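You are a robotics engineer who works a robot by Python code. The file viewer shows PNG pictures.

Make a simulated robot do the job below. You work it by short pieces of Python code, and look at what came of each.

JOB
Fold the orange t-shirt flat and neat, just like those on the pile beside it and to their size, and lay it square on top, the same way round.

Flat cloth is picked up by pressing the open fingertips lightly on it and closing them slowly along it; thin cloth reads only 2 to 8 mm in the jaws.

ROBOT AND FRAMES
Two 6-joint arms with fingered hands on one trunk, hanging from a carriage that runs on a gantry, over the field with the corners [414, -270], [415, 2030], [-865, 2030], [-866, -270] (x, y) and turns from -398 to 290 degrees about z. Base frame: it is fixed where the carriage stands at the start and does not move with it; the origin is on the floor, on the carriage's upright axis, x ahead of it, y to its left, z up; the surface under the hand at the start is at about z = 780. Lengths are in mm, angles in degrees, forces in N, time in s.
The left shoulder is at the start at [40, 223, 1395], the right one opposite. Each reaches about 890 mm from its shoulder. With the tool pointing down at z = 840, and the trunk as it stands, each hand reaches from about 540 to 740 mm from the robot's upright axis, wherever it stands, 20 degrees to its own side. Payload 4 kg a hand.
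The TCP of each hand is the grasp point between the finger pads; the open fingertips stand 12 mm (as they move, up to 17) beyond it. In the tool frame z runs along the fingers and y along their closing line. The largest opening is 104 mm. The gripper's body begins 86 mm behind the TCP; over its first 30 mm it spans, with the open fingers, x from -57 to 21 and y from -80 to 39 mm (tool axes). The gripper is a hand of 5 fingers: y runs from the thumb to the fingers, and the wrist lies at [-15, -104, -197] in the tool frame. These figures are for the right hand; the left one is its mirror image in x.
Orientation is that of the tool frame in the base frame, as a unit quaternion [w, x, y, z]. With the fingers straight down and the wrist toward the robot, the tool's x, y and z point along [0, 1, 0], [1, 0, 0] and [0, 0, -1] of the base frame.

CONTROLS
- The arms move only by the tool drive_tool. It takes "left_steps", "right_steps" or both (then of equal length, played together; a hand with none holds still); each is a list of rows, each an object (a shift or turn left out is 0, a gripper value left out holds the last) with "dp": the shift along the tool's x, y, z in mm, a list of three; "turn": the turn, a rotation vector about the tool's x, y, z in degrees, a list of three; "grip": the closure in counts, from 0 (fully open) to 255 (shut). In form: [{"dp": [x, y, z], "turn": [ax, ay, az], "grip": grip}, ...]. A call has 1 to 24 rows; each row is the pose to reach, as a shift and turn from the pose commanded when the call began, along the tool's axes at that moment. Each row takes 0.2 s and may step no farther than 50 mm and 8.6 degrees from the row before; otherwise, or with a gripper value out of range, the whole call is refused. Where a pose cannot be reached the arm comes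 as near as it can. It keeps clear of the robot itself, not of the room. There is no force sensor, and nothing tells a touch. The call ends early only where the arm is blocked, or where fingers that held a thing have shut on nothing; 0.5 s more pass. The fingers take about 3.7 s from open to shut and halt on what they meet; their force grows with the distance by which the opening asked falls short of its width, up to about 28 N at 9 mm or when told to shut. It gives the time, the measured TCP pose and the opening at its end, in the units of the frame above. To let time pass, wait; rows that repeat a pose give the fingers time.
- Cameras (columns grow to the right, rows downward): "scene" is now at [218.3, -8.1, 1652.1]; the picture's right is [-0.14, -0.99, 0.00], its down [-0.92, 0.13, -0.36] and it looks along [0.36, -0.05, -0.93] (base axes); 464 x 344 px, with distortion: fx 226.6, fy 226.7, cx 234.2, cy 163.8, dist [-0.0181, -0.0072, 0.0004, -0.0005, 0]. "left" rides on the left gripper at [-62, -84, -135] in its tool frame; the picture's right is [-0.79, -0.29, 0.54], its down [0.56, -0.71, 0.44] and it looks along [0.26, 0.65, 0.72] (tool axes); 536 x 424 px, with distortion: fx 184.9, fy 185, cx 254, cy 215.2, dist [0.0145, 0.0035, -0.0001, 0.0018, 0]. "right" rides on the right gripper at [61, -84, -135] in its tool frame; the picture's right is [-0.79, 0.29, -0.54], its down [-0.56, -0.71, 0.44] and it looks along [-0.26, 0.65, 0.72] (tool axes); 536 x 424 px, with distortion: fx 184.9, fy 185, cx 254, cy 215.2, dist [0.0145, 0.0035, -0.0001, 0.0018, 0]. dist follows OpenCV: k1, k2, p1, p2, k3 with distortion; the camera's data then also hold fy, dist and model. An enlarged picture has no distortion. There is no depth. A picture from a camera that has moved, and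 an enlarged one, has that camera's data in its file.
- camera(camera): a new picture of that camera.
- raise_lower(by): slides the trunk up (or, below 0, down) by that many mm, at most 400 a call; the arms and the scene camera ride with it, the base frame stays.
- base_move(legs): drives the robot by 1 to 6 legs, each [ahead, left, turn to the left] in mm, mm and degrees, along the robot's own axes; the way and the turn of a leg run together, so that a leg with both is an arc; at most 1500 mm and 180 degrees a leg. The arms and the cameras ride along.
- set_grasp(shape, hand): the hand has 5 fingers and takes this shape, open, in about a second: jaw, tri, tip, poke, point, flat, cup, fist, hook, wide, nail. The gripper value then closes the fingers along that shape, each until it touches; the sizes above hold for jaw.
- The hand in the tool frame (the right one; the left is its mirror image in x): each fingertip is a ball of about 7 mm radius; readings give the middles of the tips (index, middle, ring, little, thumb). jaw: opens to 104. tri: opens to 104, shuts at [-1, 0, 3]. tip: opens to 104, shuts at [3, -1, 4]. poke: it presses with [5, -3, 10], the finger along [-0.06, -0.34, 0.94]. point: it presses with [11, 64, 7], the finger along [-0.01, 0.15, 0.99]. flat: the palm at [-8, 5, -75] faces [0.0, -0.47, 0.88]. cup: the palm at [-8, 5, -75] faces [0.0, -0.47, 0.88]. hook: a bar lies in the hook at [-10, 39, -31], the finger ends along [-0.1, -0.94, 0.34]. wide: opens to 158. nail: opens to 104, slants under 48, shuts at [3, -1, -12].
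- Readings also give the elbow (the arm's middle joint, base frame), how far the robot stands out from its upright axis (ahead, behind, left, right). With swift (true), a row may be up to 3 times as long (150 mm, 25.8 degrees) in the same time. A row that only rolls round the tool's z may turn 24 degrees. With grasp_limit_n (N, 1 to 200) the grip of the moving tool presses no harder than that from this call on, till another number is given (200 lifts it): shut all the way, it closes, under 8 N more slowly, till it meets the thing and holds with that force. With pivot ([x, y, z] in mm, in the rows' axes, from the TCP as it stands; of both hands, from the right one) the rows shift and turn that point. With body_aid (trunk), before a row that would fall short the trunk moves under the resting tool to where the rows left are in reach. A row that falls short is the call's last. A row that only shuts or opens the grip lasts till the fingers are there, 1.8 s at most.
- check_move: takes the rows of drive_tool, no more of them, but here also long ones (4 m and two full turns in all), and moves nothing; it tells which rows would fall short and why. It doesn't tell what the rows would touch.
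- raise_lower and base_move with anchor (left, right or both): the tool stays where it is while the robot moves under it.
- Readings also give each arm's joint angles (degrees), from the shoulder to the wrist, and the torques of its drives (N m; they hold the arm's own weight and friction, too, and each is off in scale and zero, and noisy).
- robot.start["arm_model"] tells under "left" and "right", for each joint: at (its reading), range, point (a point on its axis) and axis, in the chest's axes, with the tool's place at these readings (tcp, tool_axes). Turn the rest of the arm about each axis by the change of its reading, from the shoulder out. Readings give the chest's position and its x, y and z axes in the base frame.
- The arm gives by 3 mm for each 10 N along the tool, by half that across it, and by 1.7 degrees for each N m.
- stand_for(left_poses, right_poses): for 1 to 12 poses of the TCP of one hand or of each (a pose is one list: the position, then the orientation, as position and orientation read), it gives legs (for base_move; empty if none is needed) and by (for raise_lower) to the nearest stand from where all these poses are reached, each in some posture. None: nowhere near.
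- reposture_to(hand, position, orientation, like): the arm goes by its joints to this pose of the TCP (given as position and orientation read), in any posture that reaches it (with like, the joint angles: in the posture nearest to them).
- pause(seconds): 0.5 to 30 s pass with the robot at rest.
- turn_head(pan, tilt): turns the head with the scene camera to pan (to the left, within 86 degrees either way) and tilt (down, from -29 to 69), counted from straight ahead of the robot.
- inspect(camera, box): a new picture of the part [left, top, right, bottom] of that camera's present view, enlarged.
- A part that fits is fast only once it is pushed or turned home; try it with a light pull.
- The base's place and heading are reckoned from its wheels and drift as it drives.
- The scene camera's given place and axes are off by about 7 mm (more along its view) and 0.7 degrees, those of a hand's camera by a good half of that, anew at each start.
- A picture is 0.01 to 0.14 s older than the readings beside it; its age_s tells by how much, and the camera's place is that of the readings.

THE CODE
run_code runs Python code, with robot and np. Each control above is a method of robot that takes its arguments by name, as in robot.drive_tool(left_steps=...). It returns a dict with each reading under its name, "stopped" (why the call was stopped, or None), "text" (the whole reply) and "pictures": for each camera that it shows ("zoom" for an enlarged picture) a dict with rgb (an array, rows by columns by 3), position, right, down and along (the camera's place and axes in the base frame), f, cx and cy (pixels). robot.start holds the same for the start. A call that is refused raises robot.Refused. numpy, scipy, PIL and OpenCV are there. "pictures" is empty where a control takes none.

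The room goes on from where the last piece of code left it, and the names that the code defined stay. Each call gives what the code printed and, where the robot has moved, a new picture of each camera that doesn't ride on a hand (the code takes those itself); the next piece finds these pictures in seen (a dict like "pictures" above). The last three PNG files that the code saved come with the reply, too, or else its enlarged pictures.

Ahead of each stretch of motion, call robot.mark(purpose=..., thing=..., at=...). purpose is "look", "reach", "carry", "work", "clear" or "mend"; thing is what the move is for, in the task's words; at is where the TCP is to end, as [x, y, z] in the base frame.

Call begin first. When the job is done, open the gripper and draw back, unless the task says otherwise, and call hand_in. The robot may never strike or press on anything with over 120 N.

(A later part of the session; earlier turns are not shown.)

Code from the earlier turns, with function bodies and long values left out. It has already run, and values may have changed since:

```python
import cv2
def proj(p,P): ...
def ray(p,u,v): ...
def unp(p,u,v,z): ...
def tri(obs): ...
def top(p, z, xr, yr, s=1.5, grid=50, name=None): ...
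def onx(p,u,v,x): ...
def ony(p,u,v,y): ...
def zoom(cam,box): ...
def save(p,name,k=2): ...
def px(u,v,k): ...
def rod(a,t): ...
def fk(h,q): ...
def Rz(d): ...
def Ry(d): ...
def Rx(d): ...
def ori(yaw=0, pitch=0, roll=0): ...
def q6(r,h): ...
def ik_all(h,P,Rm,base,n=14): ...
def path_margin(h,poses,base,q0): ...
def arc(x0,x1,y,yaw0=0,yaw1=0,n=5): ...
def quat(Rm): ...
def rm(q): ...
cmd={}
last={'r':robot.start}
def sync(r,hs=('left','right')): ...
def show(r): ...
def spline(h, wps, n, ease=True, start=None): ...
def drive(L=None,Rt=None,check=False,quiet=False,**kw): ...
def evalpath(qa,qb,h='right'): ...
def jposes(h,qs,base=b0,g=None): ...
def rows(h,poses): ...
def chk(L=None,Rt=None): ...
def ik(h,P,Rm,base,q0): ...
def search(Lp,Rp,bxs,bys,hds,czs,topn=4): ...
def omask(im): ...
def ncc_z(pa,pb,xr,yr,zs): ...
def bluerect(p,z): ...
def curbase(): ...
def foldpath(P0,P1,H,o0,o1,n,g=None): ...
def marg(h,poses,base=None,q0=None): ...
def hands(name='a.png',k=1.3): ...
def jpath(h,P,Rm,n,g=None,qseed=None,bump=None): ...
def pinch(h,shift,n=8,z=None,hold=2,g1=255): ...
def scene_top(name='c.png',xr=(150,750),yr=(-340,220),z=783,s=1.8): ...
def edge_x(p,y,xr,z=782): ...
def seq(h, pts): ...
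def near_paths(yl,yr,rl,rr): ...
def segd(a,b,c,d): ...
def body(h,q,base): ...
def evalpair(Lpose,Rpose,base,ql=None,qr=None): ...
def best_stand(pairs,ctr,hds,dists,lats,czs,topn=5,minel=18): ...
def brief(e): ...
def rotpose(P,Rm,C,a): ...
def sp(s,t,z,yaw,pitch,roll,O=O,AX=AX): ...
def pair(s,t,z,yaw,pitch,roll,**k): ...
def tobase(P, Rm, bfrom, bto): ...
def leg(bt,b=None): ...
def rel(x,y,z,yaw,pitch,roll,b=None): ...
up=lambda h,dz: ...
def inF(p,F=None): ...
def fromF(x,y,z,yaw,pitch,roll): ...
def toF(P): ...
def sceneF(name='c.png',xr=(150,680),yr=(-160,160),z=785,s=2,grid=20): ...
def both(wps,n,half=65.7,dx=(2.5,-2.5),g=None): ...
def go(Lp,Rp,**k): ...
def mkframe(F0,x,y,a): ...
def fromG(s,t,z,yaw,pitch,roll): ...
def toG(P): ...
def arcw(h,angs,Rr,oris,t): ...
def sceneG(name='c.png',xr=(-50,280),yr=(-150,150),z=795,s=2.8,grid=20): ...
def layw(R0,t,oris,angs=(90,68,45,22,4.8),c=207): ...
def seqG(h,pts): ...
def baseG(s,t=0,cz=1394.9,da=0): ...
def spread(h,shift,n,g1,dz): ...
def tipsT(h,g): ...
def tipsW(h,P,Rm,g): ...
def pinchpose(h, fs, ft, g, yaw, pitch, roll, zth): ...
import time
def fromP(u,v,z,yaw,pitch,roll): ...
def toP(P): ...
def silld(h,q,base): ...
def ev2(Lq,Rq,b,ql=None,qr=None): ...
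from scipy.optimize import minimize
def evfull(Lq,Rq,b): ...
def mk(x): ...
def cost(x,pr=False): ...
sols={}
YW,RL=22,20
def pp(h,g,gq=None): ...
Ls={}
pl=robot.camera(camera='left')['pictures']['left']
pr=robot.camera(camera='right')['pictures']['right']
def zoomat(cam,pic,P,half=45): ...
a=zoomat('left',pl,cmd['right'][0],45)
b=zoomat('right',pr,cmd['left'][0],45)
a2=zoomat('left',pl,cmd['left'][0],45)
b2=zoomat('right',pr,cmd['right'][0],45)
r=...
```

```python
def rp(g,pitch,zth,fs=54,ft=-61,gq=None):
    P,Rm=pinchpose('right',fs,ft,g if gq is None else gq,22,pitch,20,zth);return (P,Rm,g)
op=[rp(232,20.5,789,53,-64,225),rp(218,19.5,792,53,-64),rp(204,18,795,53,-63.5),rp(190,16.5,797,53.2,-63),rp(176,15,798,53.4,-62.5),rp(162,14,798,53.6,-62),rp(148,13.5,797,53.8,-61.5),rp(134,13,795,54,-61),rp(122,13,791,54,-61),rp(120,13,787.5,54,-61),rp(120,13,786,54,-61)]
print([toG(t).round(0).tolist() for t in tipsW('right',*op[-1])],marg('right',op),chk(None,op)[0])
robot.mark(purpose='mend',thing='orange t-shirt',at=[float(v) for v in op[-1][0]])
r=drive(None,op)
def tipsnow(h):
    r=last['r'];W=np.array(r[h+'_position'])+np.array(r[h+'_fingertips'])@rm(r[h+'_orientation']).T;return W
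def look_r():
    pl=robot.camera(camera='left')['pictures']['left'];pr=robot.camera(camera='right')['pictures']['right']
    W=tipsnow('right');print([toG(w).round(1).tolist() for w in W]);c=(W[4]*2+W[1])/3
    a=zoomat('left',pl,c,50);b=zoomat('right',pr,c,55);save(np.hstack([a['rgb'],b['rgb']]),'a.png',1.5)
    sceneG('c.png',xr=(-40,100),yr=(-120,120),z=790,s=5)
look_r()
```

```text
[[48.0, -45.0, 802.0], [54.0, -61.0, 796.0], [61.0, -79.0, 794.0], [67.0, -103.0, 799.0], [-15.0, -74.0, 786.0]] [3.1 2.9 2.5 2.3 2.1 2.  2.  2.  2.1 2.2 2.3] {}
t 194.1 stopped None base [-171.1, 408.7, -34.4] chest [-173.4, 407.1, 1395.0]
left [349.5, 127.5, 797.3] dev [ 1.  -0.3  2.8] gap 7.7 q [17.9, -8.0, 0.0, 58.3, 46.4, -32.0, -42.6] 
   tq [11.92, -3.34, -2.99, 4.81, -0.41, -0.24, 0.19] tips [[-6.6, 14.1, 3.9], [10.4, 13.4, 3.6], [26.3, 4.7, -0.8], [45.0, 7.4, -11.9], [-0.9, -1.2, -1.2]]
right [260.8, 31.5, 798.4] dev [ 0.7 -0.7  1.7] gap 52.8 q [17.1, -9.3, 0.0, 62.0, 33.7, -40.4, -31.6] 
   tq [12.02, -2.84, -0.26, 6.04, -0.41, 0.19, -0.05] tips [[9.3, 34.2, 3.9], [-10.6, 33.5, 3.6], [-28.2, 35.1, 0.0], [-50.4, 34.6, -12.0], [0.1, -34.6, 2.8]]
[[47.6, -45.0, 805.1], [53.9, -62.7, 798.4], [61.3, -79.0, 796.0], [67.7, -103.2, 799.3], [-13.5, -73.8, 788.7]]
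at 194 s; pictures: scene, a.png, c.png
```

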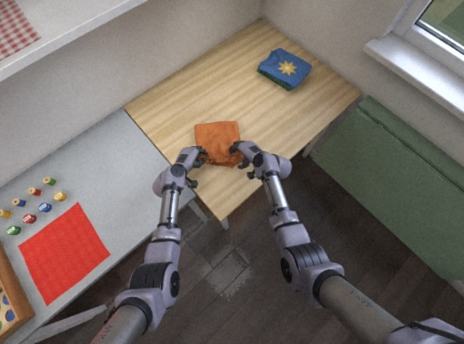

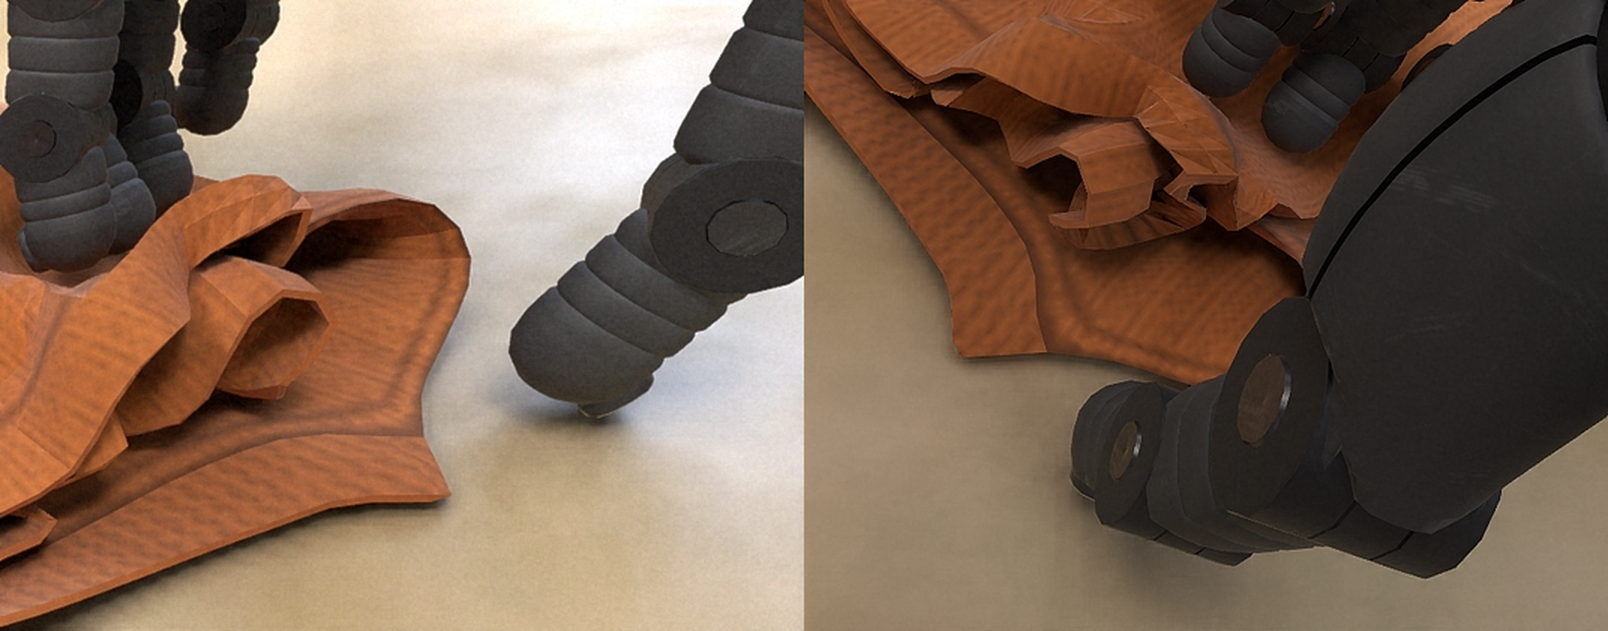

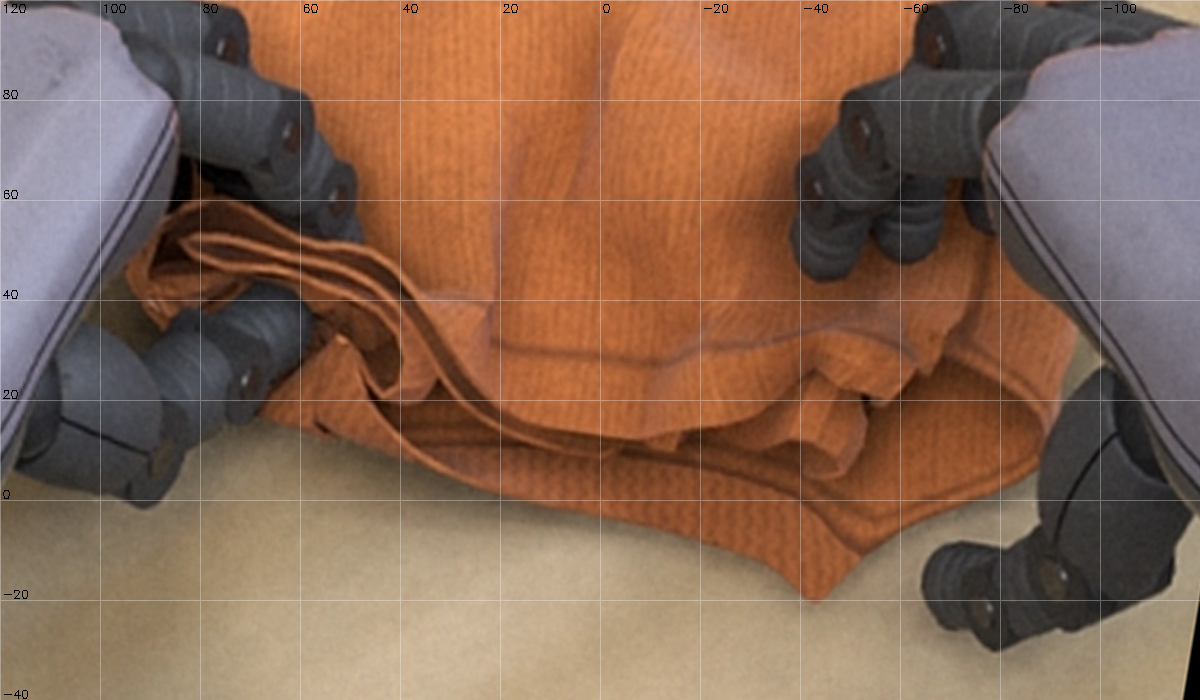

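```python
def rq(g,pitch,zth,yaw=34,roll=13,fs=55,ft=-63,gq=None):
    P,Rm=pinchpose('right',fs,ft,g if gq is None else gq,yaw,pitch,roll,zth);return (P,Rm,g)
sw=[rq(120,12.5,791,24,19,54.2,-61.3),rq(120,11.5,793,28,16.5,54.5,-62),rq(120,10,792,32,14.5,54.8,-62.6),rq(120,9,788.5),rq(120,9,786)]
cl1=[rq(g,np.interp(g,[120,175,215],[9,11,16]),785.7) for g in np.linspace(129,183,7)]
cl2=[rq(g,np.interp(g,[120,175,215,225],[9,11,16,18]),np.interp(g,[183,215,235],[785.7,786,787]),gq=min(g,225)) for g in np.linspace(193,243,6)]
cl2+=[(cl2[-1][0],cl2[-1][1],255)]*3
print([toG(t).round(0).tolist() for t in tipsW('right',*sw[-1])]);print(marg('right',sw+cl1+cl2),chk(None,sw+cl1+cl2)[0])
print(brief(evalpair(cmd['left'],sw[-1][:2],curbase())),brief(evalpair(cmd['left'],cl2[-1][:2],curbase())))
```

```text
[[45.0, -48.0, 797.0], [55.0, -63.0, 793.0], [66.0, -79.0, 793.0], [77.0, -100.0, 801.0], [-9.0, -93.0, 786.0]]
[2.5 2.9 3.4 3.6 3.7 3.8 3.9 4.  4.1 4.3 4.4 4.5 4.5 4.7 4.8 5.  5.  5.  5.  5.  5. ] {}
{'ml': 3.6, 'mr': 3.7, 'ql': array([ 18.,  -8.,  58.,  47., -32., -43.]), 'qr': array([ 23.,  -8.,  57.,  33., -48., -43.]), 'gap': 89, 'wall': 406, 'shelf': 351} {'ml': 3.6, 'mr': 5.0, 'ql': array([ 18.,  -8.,  58.,  47., -32., -43.]), 'qr': array([ 23.,  -7.,  53.,  46., -40., -54.]), 'gap': 80, 'wall': 406, 'shelf': 351}
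at 194 s; pictures: scene
```

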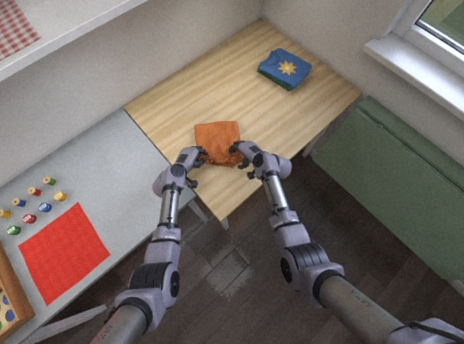

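```python
robot.mark(purpose='mend',thing='orange t-shirt',at=[float(v) for v in cl2[-1][0]])
r=drive(None,sw+cl1);look_r()
```

```text
t 197.1 stopped None base [-171.1, 408.7, -34.4] chest [-173.4, 407.1, 1394.9]
left [349.4, 127.5, 797.2] dev [ 0.9 -0.3  2.7] gap 7.7 q [17.9, -8.0, 0.0, 58.4, 46.4, -32.0, -42.5] 
   tq [11.96, -3.39, -3.09, 4.92, -0.39, -0.22, 0.13] tips [[-6.6, 14.1, 3.9], [10.4, 13.4, 3.6], [26.3, 4.7, -0.8], [45.0, 7.4, -11.9], [-0.9, -1.2, -1.2]]
right [270.1, 21.7, 793.9] dev [ 0.5 -0.5  0.5] gap 25.5 q [23.8, -7.9, 0.0, 53.6, 37.5, -44.6, -46.8] 
   tq [13.39, -1.39, -0.23, 7.2, -0.3, 0.28, -0.07] tips [[7.6, 13.9, 1.6], [-9.7, 18.9, 2.4], [-26.7, 18.5, 0.5], [-47.3, 18.0, -12.0], [0.9, -4.1, -2.0]]
[[39.4, -53.9, 796.9], [53.1, -65.1, 793.4], [61.9, -79.6, 791.3], [72.1, -100.2, 798.6], [27.8, -69.5, 795.2]]
at 198 s; pictures: scene, a.png, c.png
```

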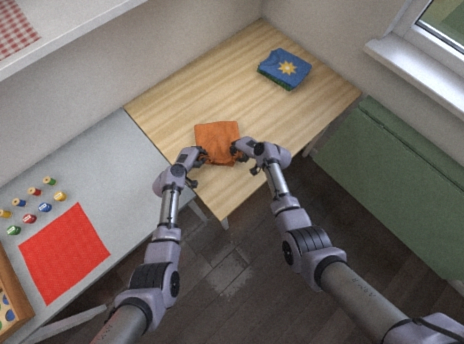

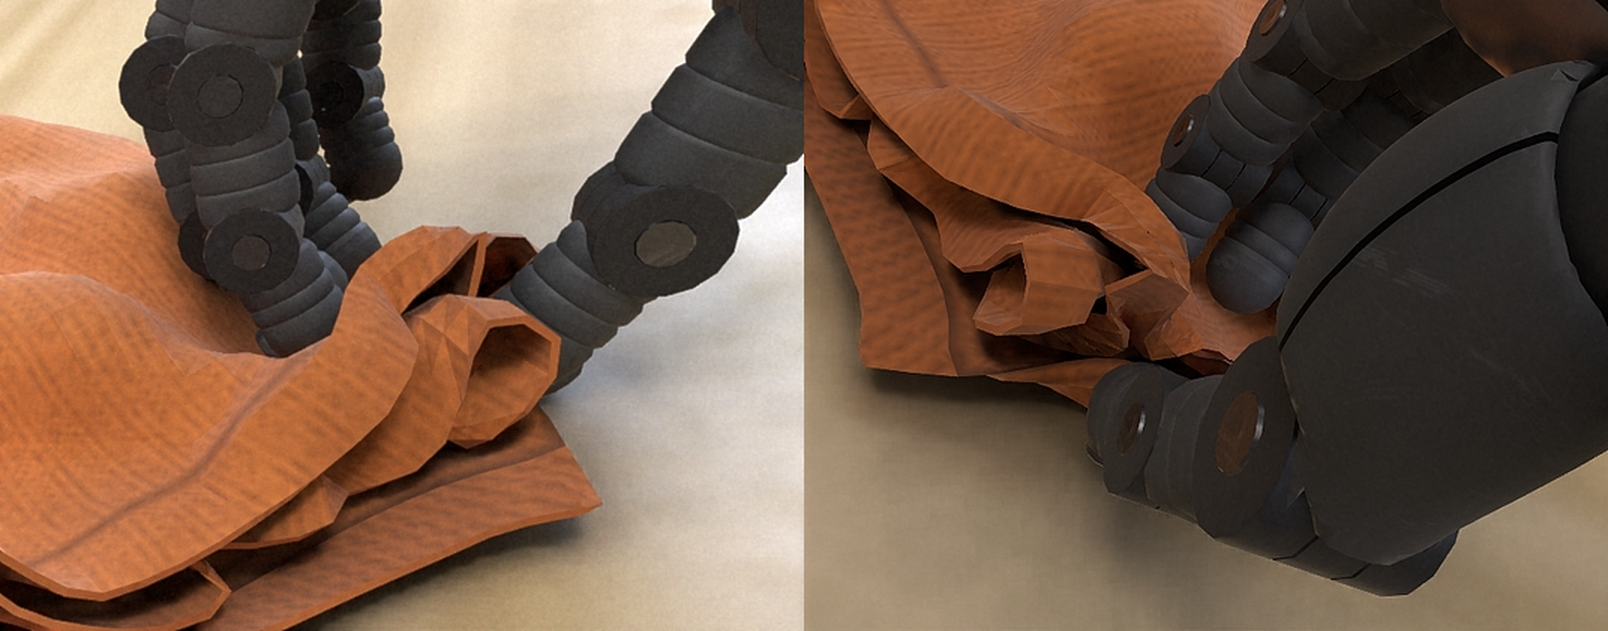

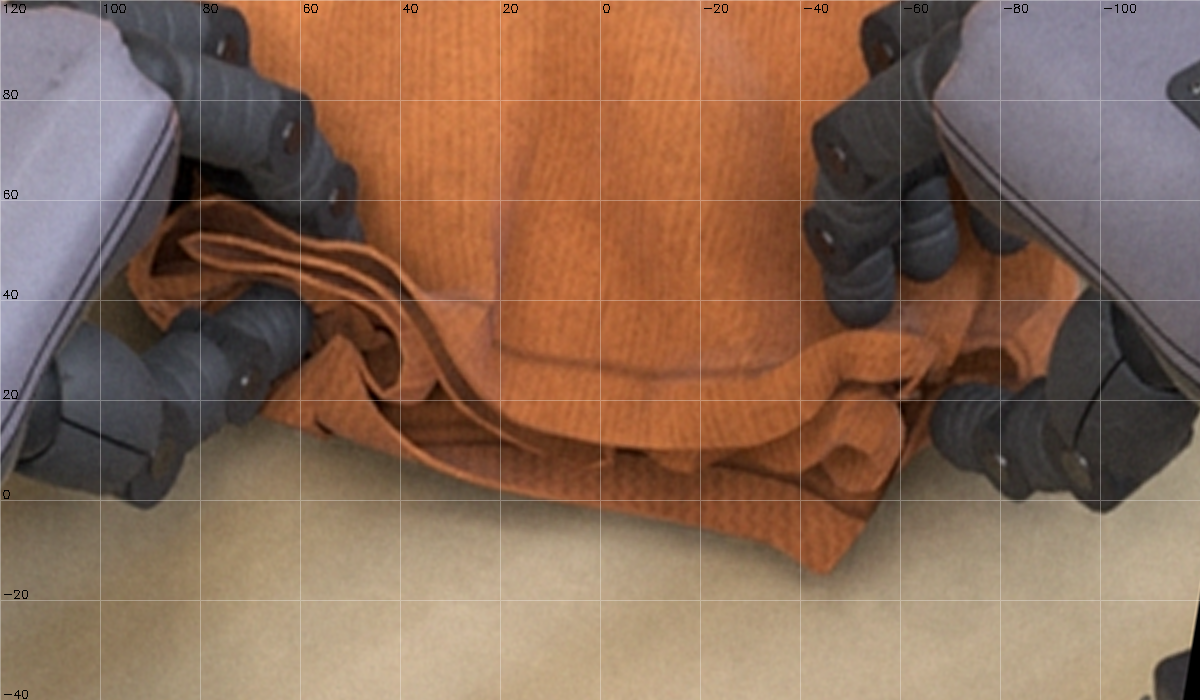

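```python
c2=[(p+[0,0,-0.8],o,g) for p,o,g in cl2]
r=drive(None,c2);look_r();hands('b.png')
```

```text
t 200.2 stopped None base [-171.1, 408.7, -34.4] chest [-173.3, 407.1, 1394.9]
left [349.5, 127.5, 797.3] dev [ 1.  -0.3  2.8] gap 7.7 q [17.9, -8.0, 0.0, 58.4, 46.4, -32.0, -42.6] 
   tq [11.96, -3.27, -3.1, 4.75, -0.43, -0.18, 0.14] tips [[-6.6, 14.1, 3.9], [10.4, 13.4, 3.6], [26.3, 4.7, -0.8], [45.0, 7.4, -11.9], [-0.9, -1.2, -1.2]]
right [278.5, 21.4, 794.7] dev [ 0.5 -0.8  1.4] gap 7.5 q [23.0, -7.0, 0.0, 53.2, 46.3, -40.3, -53.5] 
   tq [12.38, -1.19, -0.13, 6.02, -0.36, 0.18, -0.06] tips [[5.3, 10.8, 3.8], [-10.4, 12.5, 3.6], [-25.8, 6.4, -0.2], [-45.1, 6.8, -12.1], [0.2, -4.2, 0.0]]
[[45.5, -52.4, 795.6], [55.4, -64.3, 792.8], [58.2, -81.0, 791.0], [67.4, -100.6, 797.8], [35.4, -64.9, 793.5]]
at 200 s; pictures: scene, a.png, c.png, b.png
```

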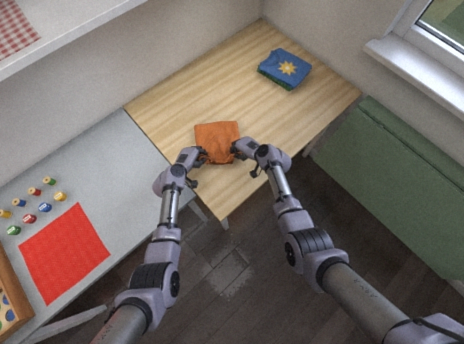

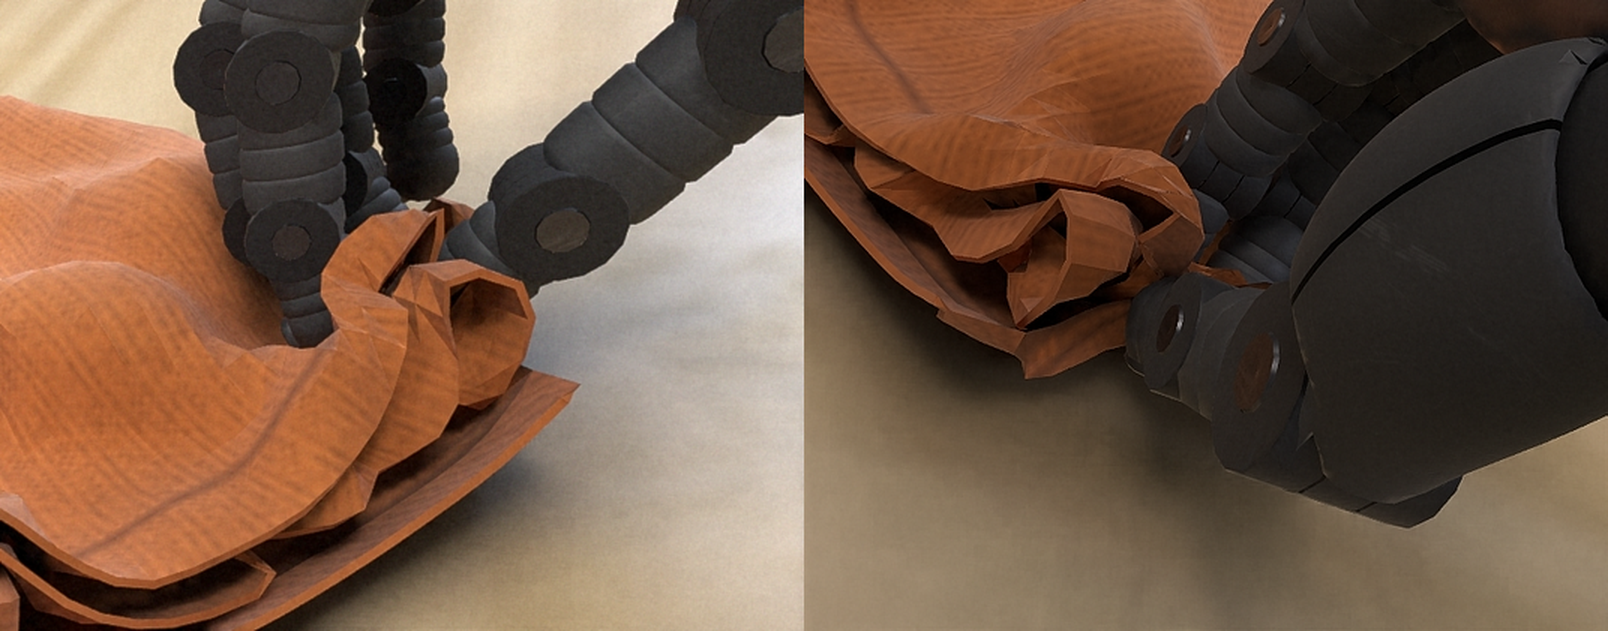

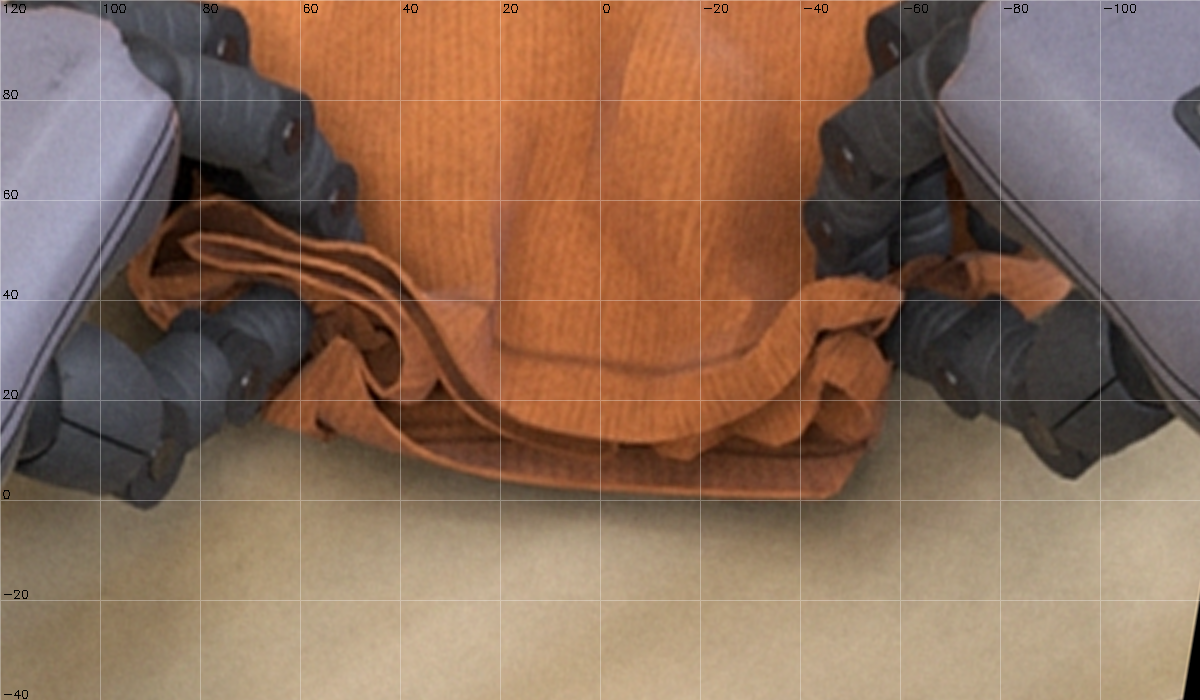

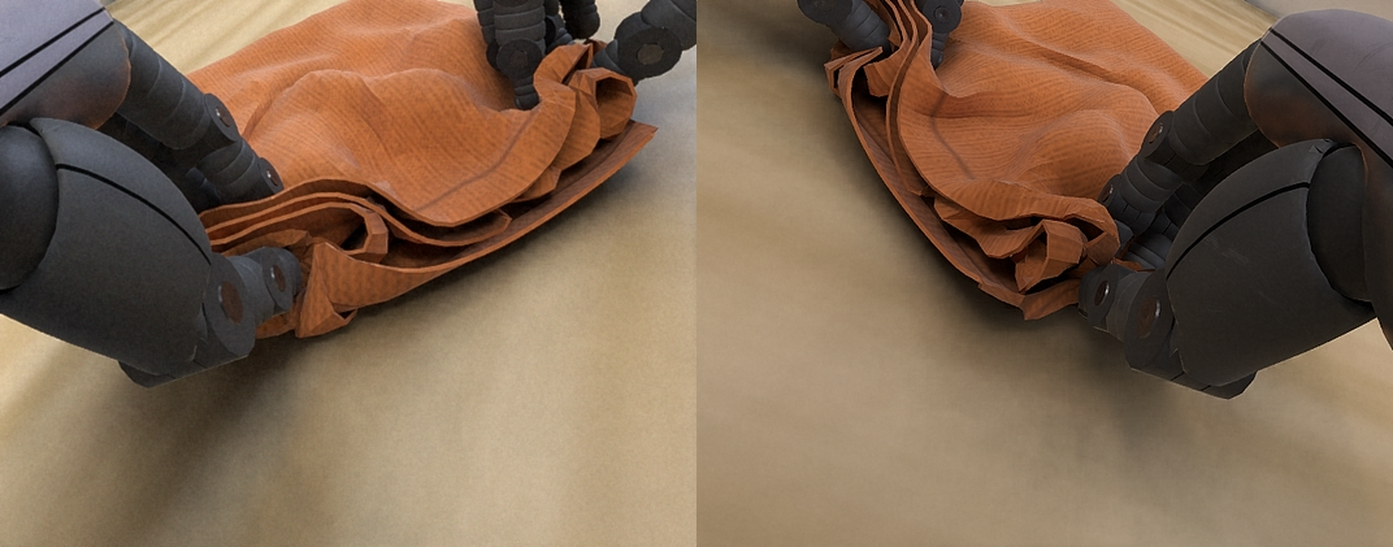

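```python
sL=toG(cmd['left'][0]);sR=toG(cmd['right'][0]);print(sL,sR)
Lp=spline('left',[fromG(sL[0]+3,sL[1],822,-22,17,-20)+(255,),fromG(sL[0]+16,sL[1],865,-24,10,-20)+(255,)],8)
Rp=spline('right',[fromG(sR[0]+2,sR[1],821,33,15,13)+(255,),fromG(sR[0]+15,sR[1],865,31,10,13)+(255,)],8)
robot.mark(purpose='carry',thing='orange t-shirt',at=[float(v) for v in Lp[-1][0]])
r=go(Lp,Rp)
if r:
    a=zoom('left',[170,130,410,370]);b=zoom('right',[100,130,340,370]);save(np.hstack([a['rgb'],b['rgb']]),'a.png',1.4)
    sceneG('c.png',xr=(-60,260),yr=(-160,160),z=810,s=2.6)
```

```text
[ 36.6  64.2 794.5] [ 38.1 -62.7 793.3]
1.5 1.3
t 202.5 stopped None base [-171.1, 408.7, -34.4] chest [-173.8, 407.4, 1394.9]
left [361.2, 118.9, 865.1] dev [-0.5  0.2  0.1] gap 6.2 q [22.6, -10.0, 0.0, 66.8, 27.1, -52.4, -24.3] 
   tq [16.9, -4.03, -3.06, 7.6, -0.13, 0.54, 0.17] tips [[-7.9, 13.9, 4.8], [9.9, 13.4, 5.9], [25.8, 2.8, -0.3], [44.2, 5.8, -11.4], [-0.7, -3.0, 0.7]]
right [290.0, 14.0, 865.1] dev [-0.4  0.3  0.1] gap 5.5 q [23.7, -11.0, 0.0, 66.2, 24.7, -54.3, -32.4] 
   tq [15.38, -2.58, -0.12, 8.63, -0.14, 0.55, 0.0] tips [[6.1, 10.2, 3.7], [-9.8, 10.9, 2.4], [-26.0, 4.7, 0.1], [-43.8, 6.1, -11.9], [-0.5, -4.9, 1.0]]
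at 203 s; pictures: scene, a.png, c.png
```

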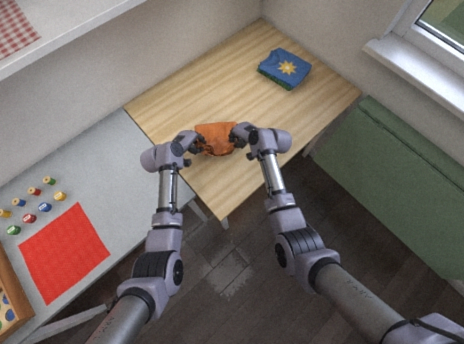

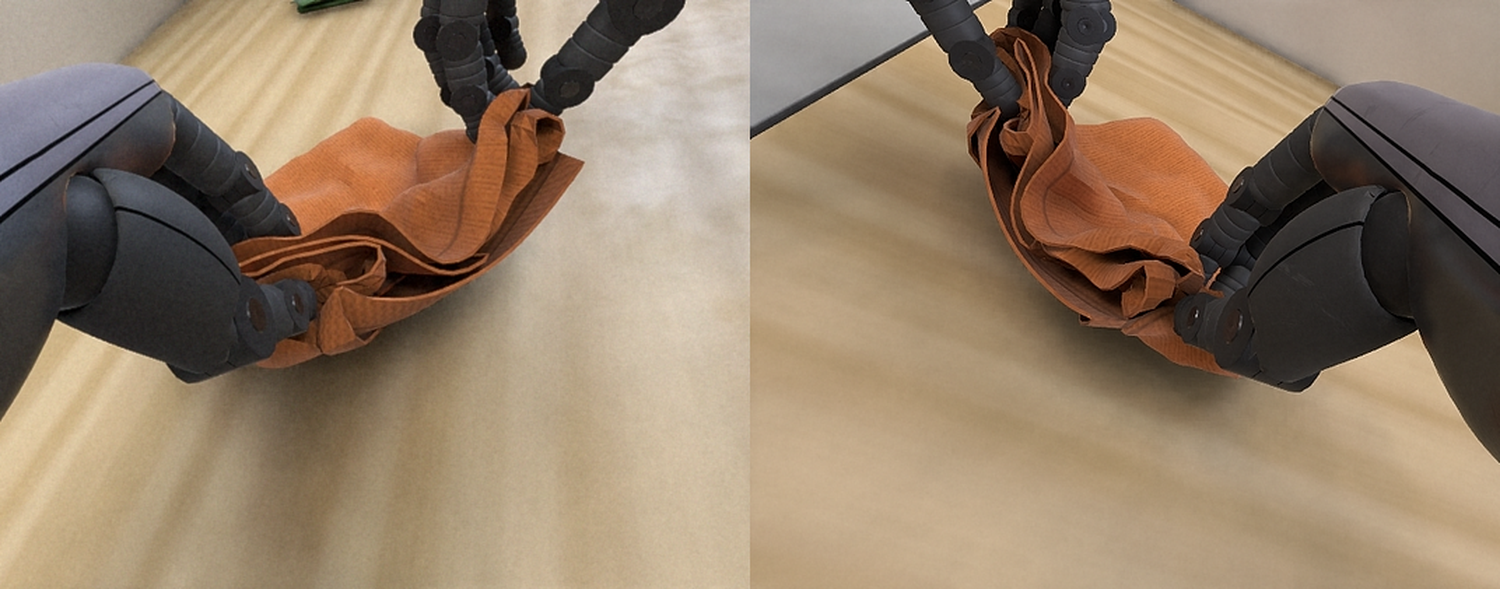

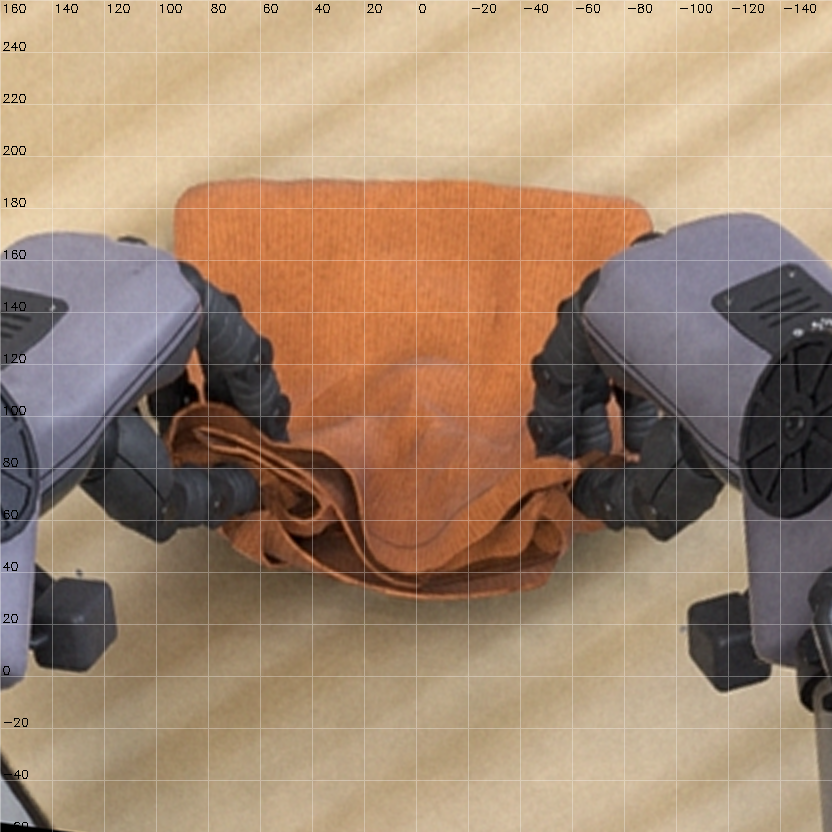

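```python
KF=[(-105,988),(-35,925),(45,840),(108,840)]
HW=69
def mk(x):
    b=(x[0]*10,-266,x[1],x[2]*10);out=[]
    for i,(u,z) in enumerate(KF):
        a=x[3+6*i:9+6*i];out.append((fromP(u,HW,z,*a[:3]),fromP(u,-HW,z,*a[3:])))
    return b,out
ideal=[(-22,-5,-20,30,-5,10),(-22,0,-20,30,0,10),(-22,5,-15,30,5,10),(-20,20,-12,22,22,8)]
cz=122;x=(sols[118]+sols[125])/2;x[2]=cz
f=lambda y:cost(np.r_[y[:2],cz,y[2:]])
t0=time.time();res=minimize(f,np.r_[x[:2],x[3:]],method='L-BFGS-B',options=dict(maxiter=35,eps=0.05));print(time.time()-t0)
xs=np.r_[res.x[:2],cz,res.x[2:]];cost(xs,True)
bS,psS=mk(xs)
for czz in(1395,1300):
  for u in(-105,-60,-20):
    b=(bS[0],bS[1],bS[2],czz);a=xs[3:9]
    e=evfull(fromP(u,HW,1025,*a[:3]),fromP(u,-HW,1025,*a[3:]),b);print(czz,u,{k:np.round(v,1 if np.ndim(v)==0 else 0).tolist() for k,v in e.items()})
```

```text
33.19357204437256
(-105, 988) [-43. -19. -40.   6. -12.  -1.] {'el': 0.0, 'er': 0.0, 'ml': 2.9, 'mr': 6.0, 'gap': 73.4, 'wall': 29.6, 'sill': 64.1, 'ql': [47.0, -20.0, 80.0, 28.0, -110.0, 14.0], 'qr': [50.0, -12.0, 82.0, 0.0, -109.0, -22.0]}
(-35, 925) [-41.  -8. -28.   6.  -0.  -1.] {'el': 0.0, 'er': 0.0, 'ml': 3.0, 'mr': 11.8, 'gap': 77.2, 'wall': 29.8, 'sill': 61.2, 'ql': [45.0, -19.0, 72.0, 15.0, -91.0, 4.0], 'qr': [47.0, -11.0, 71.0, 5.0, -85.0, -22.0]}
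(45, 840) [-36.   9. -21.   6.  13.   0.] {'el': 0.0, 'er': 0.0, 'ml': 3.6, 'mr': 13.7, 'gap': 83.3, 'wall': 29.2, 'sill': 49.0, 'ql': [41.0, -16.0, 60.0, 9.0, -57.0, -0.0], 'qr': [51.0, -9.0, 44.0, 16.0, -50.0, -29.0]}
(108, 840) [-34.  20. -19.   0.  34.  -6.] {'el': 0.0, 'er': 0.0, 'ml': 8.4, 'mr': 13.3, 'gap': 84.4, 'wall': 55.4, 'sill': 54.7, 'ql': [46.0, -14.0, 47.0, 10.0, -37.0, -0.0], 'qr': [58.0, -10.0, 24.0, 41.0, -16.0, -56.0]}
(np.float64(-211.76366067672393), -266, np.float64(-11.987488520442415), np.float64(1220.0)) 146.82816150795546
1395 -105 {'el': 0.0, 'er': 0.0, 'ml': 1.7, 'mr': 8.2, 'gap': 73.4, 'wall': 29.6, 'sill': 126.6, 'ql': [39.0, -18.0, 68.0, 27.0, -94.0, 2.0], 'qr': [39.0, -11.0, 75.0, 0.0, -91.0, -24.0]}
1395 -60 {'el': 0.0, 'er': 0.0, 'ml': 9.5, 'mr': 11.4, 'gap': 73.4, 'wall': 38.2, 'sill': 151.8, 'ql': [48.0, -13.0, 52.0, 32.0, -88.0, -1.0], 'qr': [47.0, -11.0, 60.0, 0.0, -84.0, -23.0]}
1395 -20 {'el': 0.4, 'er': 0.0, 'ml': 12.8, 'mr': 11.6, 'gap': 73.5, 'wall': 45.8, 'sill': 190.0, 'ql': [67.0, -10.0, 17.0, 38.0, -74.0, -12.0], 'qr': [57.0, -11.0, 41.0, 1.0, -75.0, -21.0]}
1300 -105 {'el': 0.0, 'er': 0.0, 'ml': 1.9, 'mr': 10.6, 'gap': 73.4, 'wall': 29.6, 'sill': 85.2, 'ql': [43.0, -19.0, 78.0, 27.0, -105.0, 10.0], 'qr': [46.0, -12.0, 81.0, 0.0, -104.0, -23.0]}
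1300 -60 {'el': 0.0, 'er': 0.0, 'ml': 8.3, 'mr': 11.0, 'gap': 73.4, 'wall': 38.2, 'sill': 102.6, 'ql': [51.0, -15.0, 64.0, 32.0, -100.0, 7.0], 'qr': [53.0, -12.0, 67.0, 0.0, -97.0, -21.0]}
1300 -20 {'el': 0.0, 'er': 0.0, 'ml': 11.6, 'mr': 10.9, 'gap': 73.4, 'wall': 45.8, 'sill': 129.7, 'ql': [60.0, -11.0, 47.0, 35.0, -93.0, 3.0], 'qr': [61.0, -12.0, 51.0, 1.0, -88.0, -20.0]}
at 203 s; pictures: none, as the robot has not moved
```

```python
bS=(-212.,-264.,-12.,1394.9);b0=curbase()
cL=tobase(*fromP(-80,HW+28,1028,-42,-12,-32),bS,b0);cR=tobase(*fromP(-80,-HW+28,1028,7,-9,3),bS,b0)
print(toG(cL[0]),toG(cR[0]),np.linalg.norm(cL[0]-cR[0]))
Lp=spline('left',[fromG(72,67,925,-24,2,-24)+(255,),fromG(72,58,985,-22,-6,-29)+(255,),cL+(255,)],14)
Rp=spline('right',[fromG(78,-67,925,31,3,12)+(255,),fromG(92,-78,985,31,-4,8)+(255,),cR+(255,)],14)
print(marg('left',Lp),marg('right',Rp),[round(np.linalg.norm(a[0]-b[0])) for a,b in zip(Lp,Rp)],chk(Lp,Rp)[0])
print([evalpair(a[:2],b[:2],b0)['gap'] for a,b in zip(Lp,Rp)],[evalpair(a[:2],b[:2],b0)['shelf'] for a,b in zip(Lp,Rp)])
```

```text
[  30.3    0.7 1028. ] [  84.4 -126.3 1028. ] 138.0
[ 2.5  3.3  4.4  5.6  6.6  7.4  8.2  9.   9.1  7.6  5.5  3.2  1.3 -0.1] [1.6 1.9 2.3 2.9 3.6 4.  4.3 4.8 5.5 6.  6.5 7.  7.5 7.8] [128, 129, 131, 133, 134, 134, 135, 135, 136, 136, 136, 137, 137, 138] {}
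[76, 77, 78, 79, 80, 80, 79, 78, 78, 77, 76, 76, 76, 76] [258, 245, 229, 210, 191, 172, 152, 134, 122, 118, 119, 124, 129, 133]
at 203 s; pictures: scene
```

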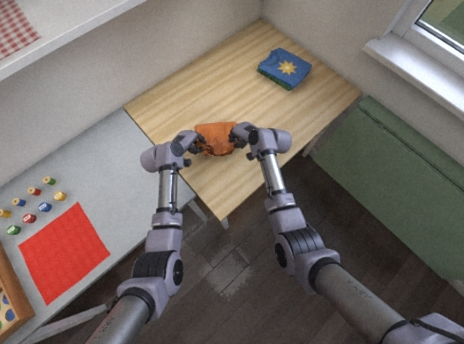

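```python
cL=tobase(*fromP(-66,HW+28,1028,-42,-12,-34),bS,b0);cR=tobase(*fromP(-66,-HW+28,1028,7,-9,3),bS,b0)
Lp=spline('left',[fromG(60,67,925,-24,2,-24)+(255,),fromG(58,52,985,-22,-6,-29)+(255,),cL+(255,)],14)
Rp=spline('right',[fromG(68,-67,925,31,3,12)+(255,),fromG(84,-82,985,31,-4,8)+(255,),cR+(255,)],14)
print(marg('left',Lp),marg('right',Rp),[round(np.linalg.norm(a[0]-b[0])) for a,b in zip(Lp,Rp)])
robot.mark(purpose='carry',thing='orange t-shirt',at=[float(v) for v in Lp[-1][0]])
r=go(Lp,Rp)
def lookhang():
    a=zoom('left',[170,130,430,390]);b=zoom('right',[80,130,340,390]);save(np.hstack([a['rgb'],b['rgb']]),'a.png',1.4)
    p=robot.camera(camera='scene')['pictures']['scene'];c=(cmd['left'][0]+cmd['right'][0])/2-[0,0,70]
    z=zoomat('scene',p,c,50);save(z,'c.png',2);return a,b,z
if r: H=lookhang()
```

```text
[2.3 2.8 3.5 4.2 5.  5.8 6.3 6.6 6.9 6.4 5.6 4.7 3.9 3.3] [1.4 1.4 1.5 1.8 2.3 2.7 3.1 3.9 4.8 5.6 6.5 7.5 8.3 8.9] [128, 129, 130, 132, 134, 135, 136, 135, 136, 136, 137, 137, 138, 138]
2.3 1.4
t 206.1 stopped None base [-171.1, 408.7, -34.4] chest [-173.8, 407.4, 1394.9]
left [320.6, 76.2, 1027.9] dev [-0.5  0.1 -0.1] gap 5.9 q [37.3, -15.2, 0.0, 73.3, 23.6, -90.1, 0.6] 
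   tq [20.8, -5.51, -3.02, 7.54, -0.07, 0.21, 0.23] tips [[-7.8, 13.7, 4.0], [10.2, 12.1, 3.8], [25.8, 2.8, -0.3], [44.2, 5.8, -11.4], [-0.7, -3.0, 0.7]]
right [293.8, -58.9, 1027.4] dev [-0.2  0.3 -0.6] gap 5.5 q [42.8, -12.2, 0.0, 67.8, 4.2, -86.2, -22.0] 
   tq [19.65, -2.49, -0.23, 7.95, -0.73, 0.69, -0.01] tips [[6.1, 10.2, 3.7], [-10.0, 10.4, 3.1], [-26.0, 4.7, 0.1], [-43.8, 6.1, -11.9], [-0.5, -4.9, 1.0]]
at 208 s; pictures: scene, a.png, c.png
```

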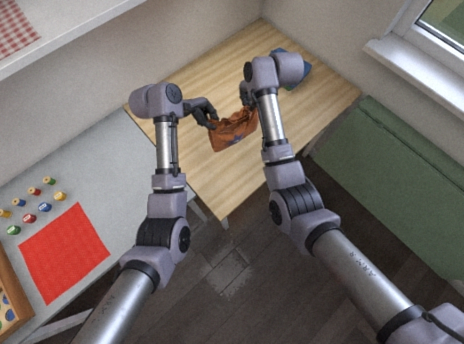

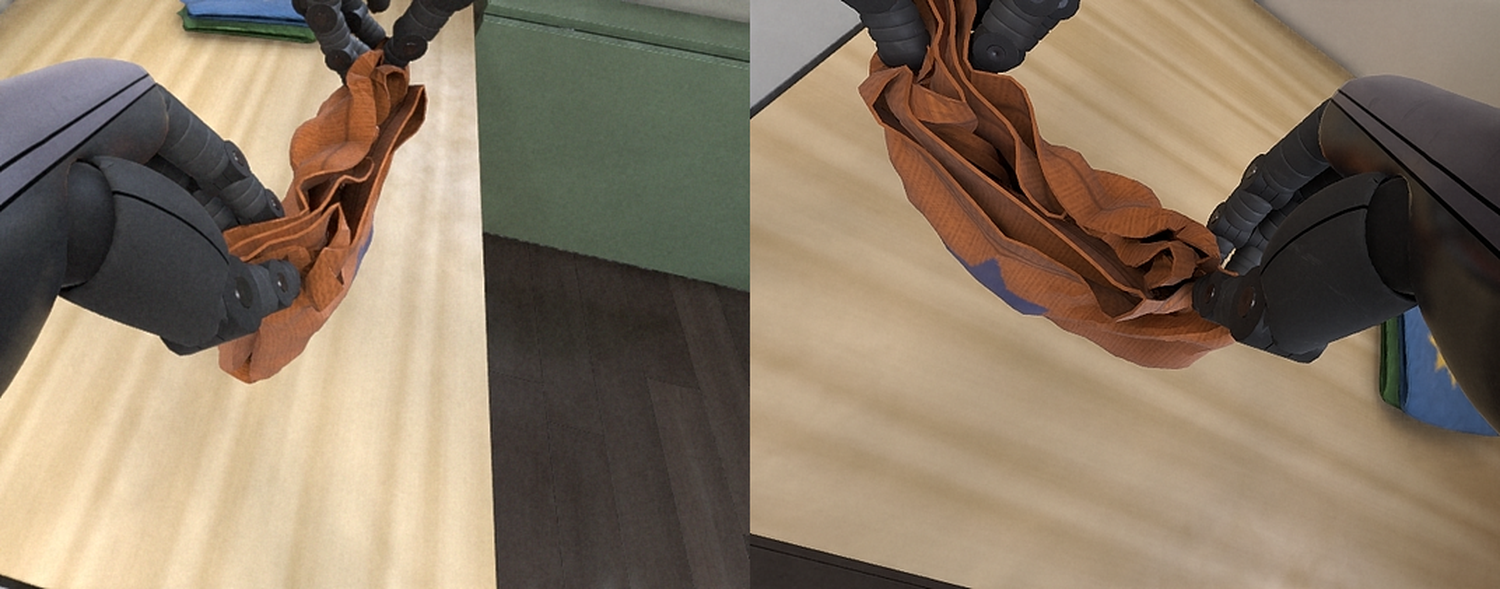

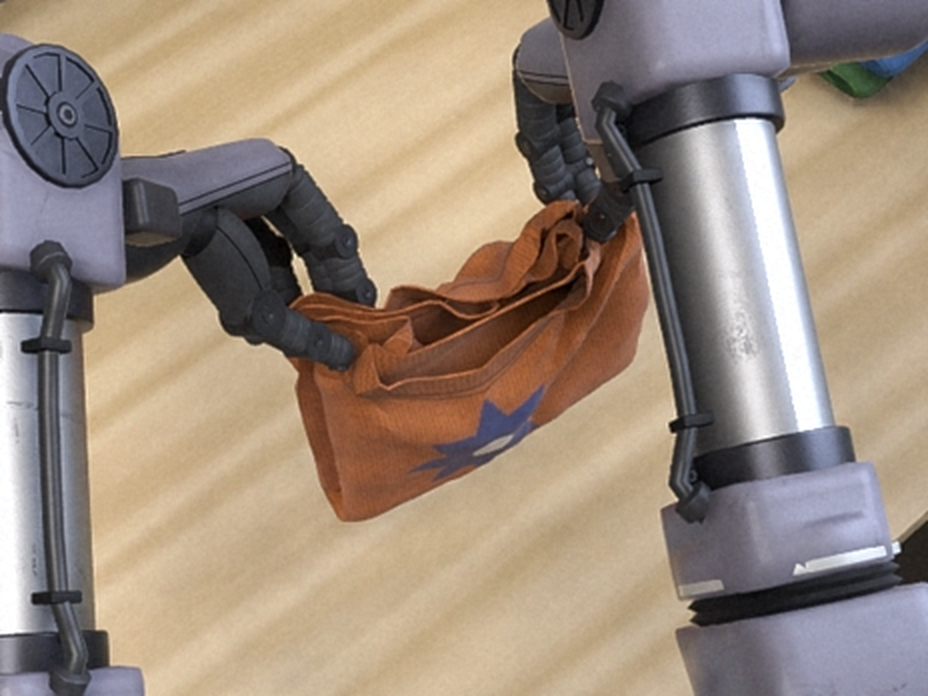

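```python
a,b,z=H
mid=(cmd['left'][0]+cmd['right'][0])/2;d=cmd['left'][0]-cmd['right'][0];hdg=np.degrees(np.arctan2(d[1],d[0]))-90;print(mid,hdg)
toH=lambda P:(Rz(-hdg)@(P-mid)).round(1)
for nm,obs in(('BL',[(z,*px(348,520,2)),(a,*px(252,382,1.4))]),('BL2',[(z,*px(348,520,2)),(b,*px(895-750,168,1.4))]),('BR',[(z,*px(634,358,2)),(b,*px(1185-750,366,1.4))]),('star top',[(z,*px(487,398,2)),(b,*px(995-750,260,1.4))])):
    X,e=tri(obs);print(nm,toH(X),np.round(e,1))
for nm,(u,v) in(('BL',(348,520)),('mid',(500,455)),('BR',(634,358))):
    print(nm,[toH(unp(z,*px(u,v,2),zz_)).tolist() for zz_ in(860,845,830)])
```

```text
[ 307.6    8.5 1028. ] -11.332063592612457
BL [   4.6   77.1 -196.6] [0.7 0.7]
BL2 [ -18.1   90.4 -127.9] [7. 7.]
BR [  14.1 -133.8 -209.7] [8. 8.]
star top [-32.5   8.3 -59.2] [0.3 0.3]
BL [[-7.8, 82.1, -168.0], [-1.3, 79.8, -183.0], [5.2, 77.5, -198.0]]
mid [[-16.7, -10.6, -168.0], [-10.4, -14.7, -183.0], [-4.0, -18.8, -198.0]]
BR [[-3.1, -109.1, -168.0], [3.5, -115.0, -183.0], [10.2, -121.0, -198.0]]
at 208 s; pictures: none, as the robot has not moved
```

```python
def epi(pic,src,u,v,zs,k):
    im=cv2.resize(np.ascontiguousarray(pic['rgb']),None,fx=k,fy=k,interpolation=cv2.INTER_CUBIC) if isinstance(pic,dict) else None
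    return im
def drawepi(im,pic,src,u,v,zs,k,col=(0,255,255)):
    for zz_ in zs:
        X=unp(src,u,v,zz_);uv,_=proj(pic,[X]);x,y=(uv[0]+0.5)*k-0.5
        cv2.circle(im,(int(x),int(y)),2,col,-1);cv2.putText(im,str(int(zz_-mid[2])),(int(x)+4,int(y)+4),0,0.35,col,1)
pl=robot.camera(camera='left')['pictures']['left'];pr=robot.camera(camera='right')['pictures']['right']
c=mid-[0,0,185]
a2=zoomat('left',pl,c,55);b2=zoomat('right',pr,c,70)
ims=[]
for p_ in(a2,b2):
    im=cv2.resize(np.ascontiguousarray(p_['rgb']),None,fx=1.8,fy=1.8,interpolation=cv2.INTER_CUBIC)
    for (u,v) in((348,520),(500,455),(634,358)): drawepi(im,p_,z,*px(u,v,2),mid[2]-np.arange(140,221,20),1.8)
    ims.append(im)
save(np.hstack(ims),'a.png',1)
```

```text
at 209 s; pictures: a.png
```

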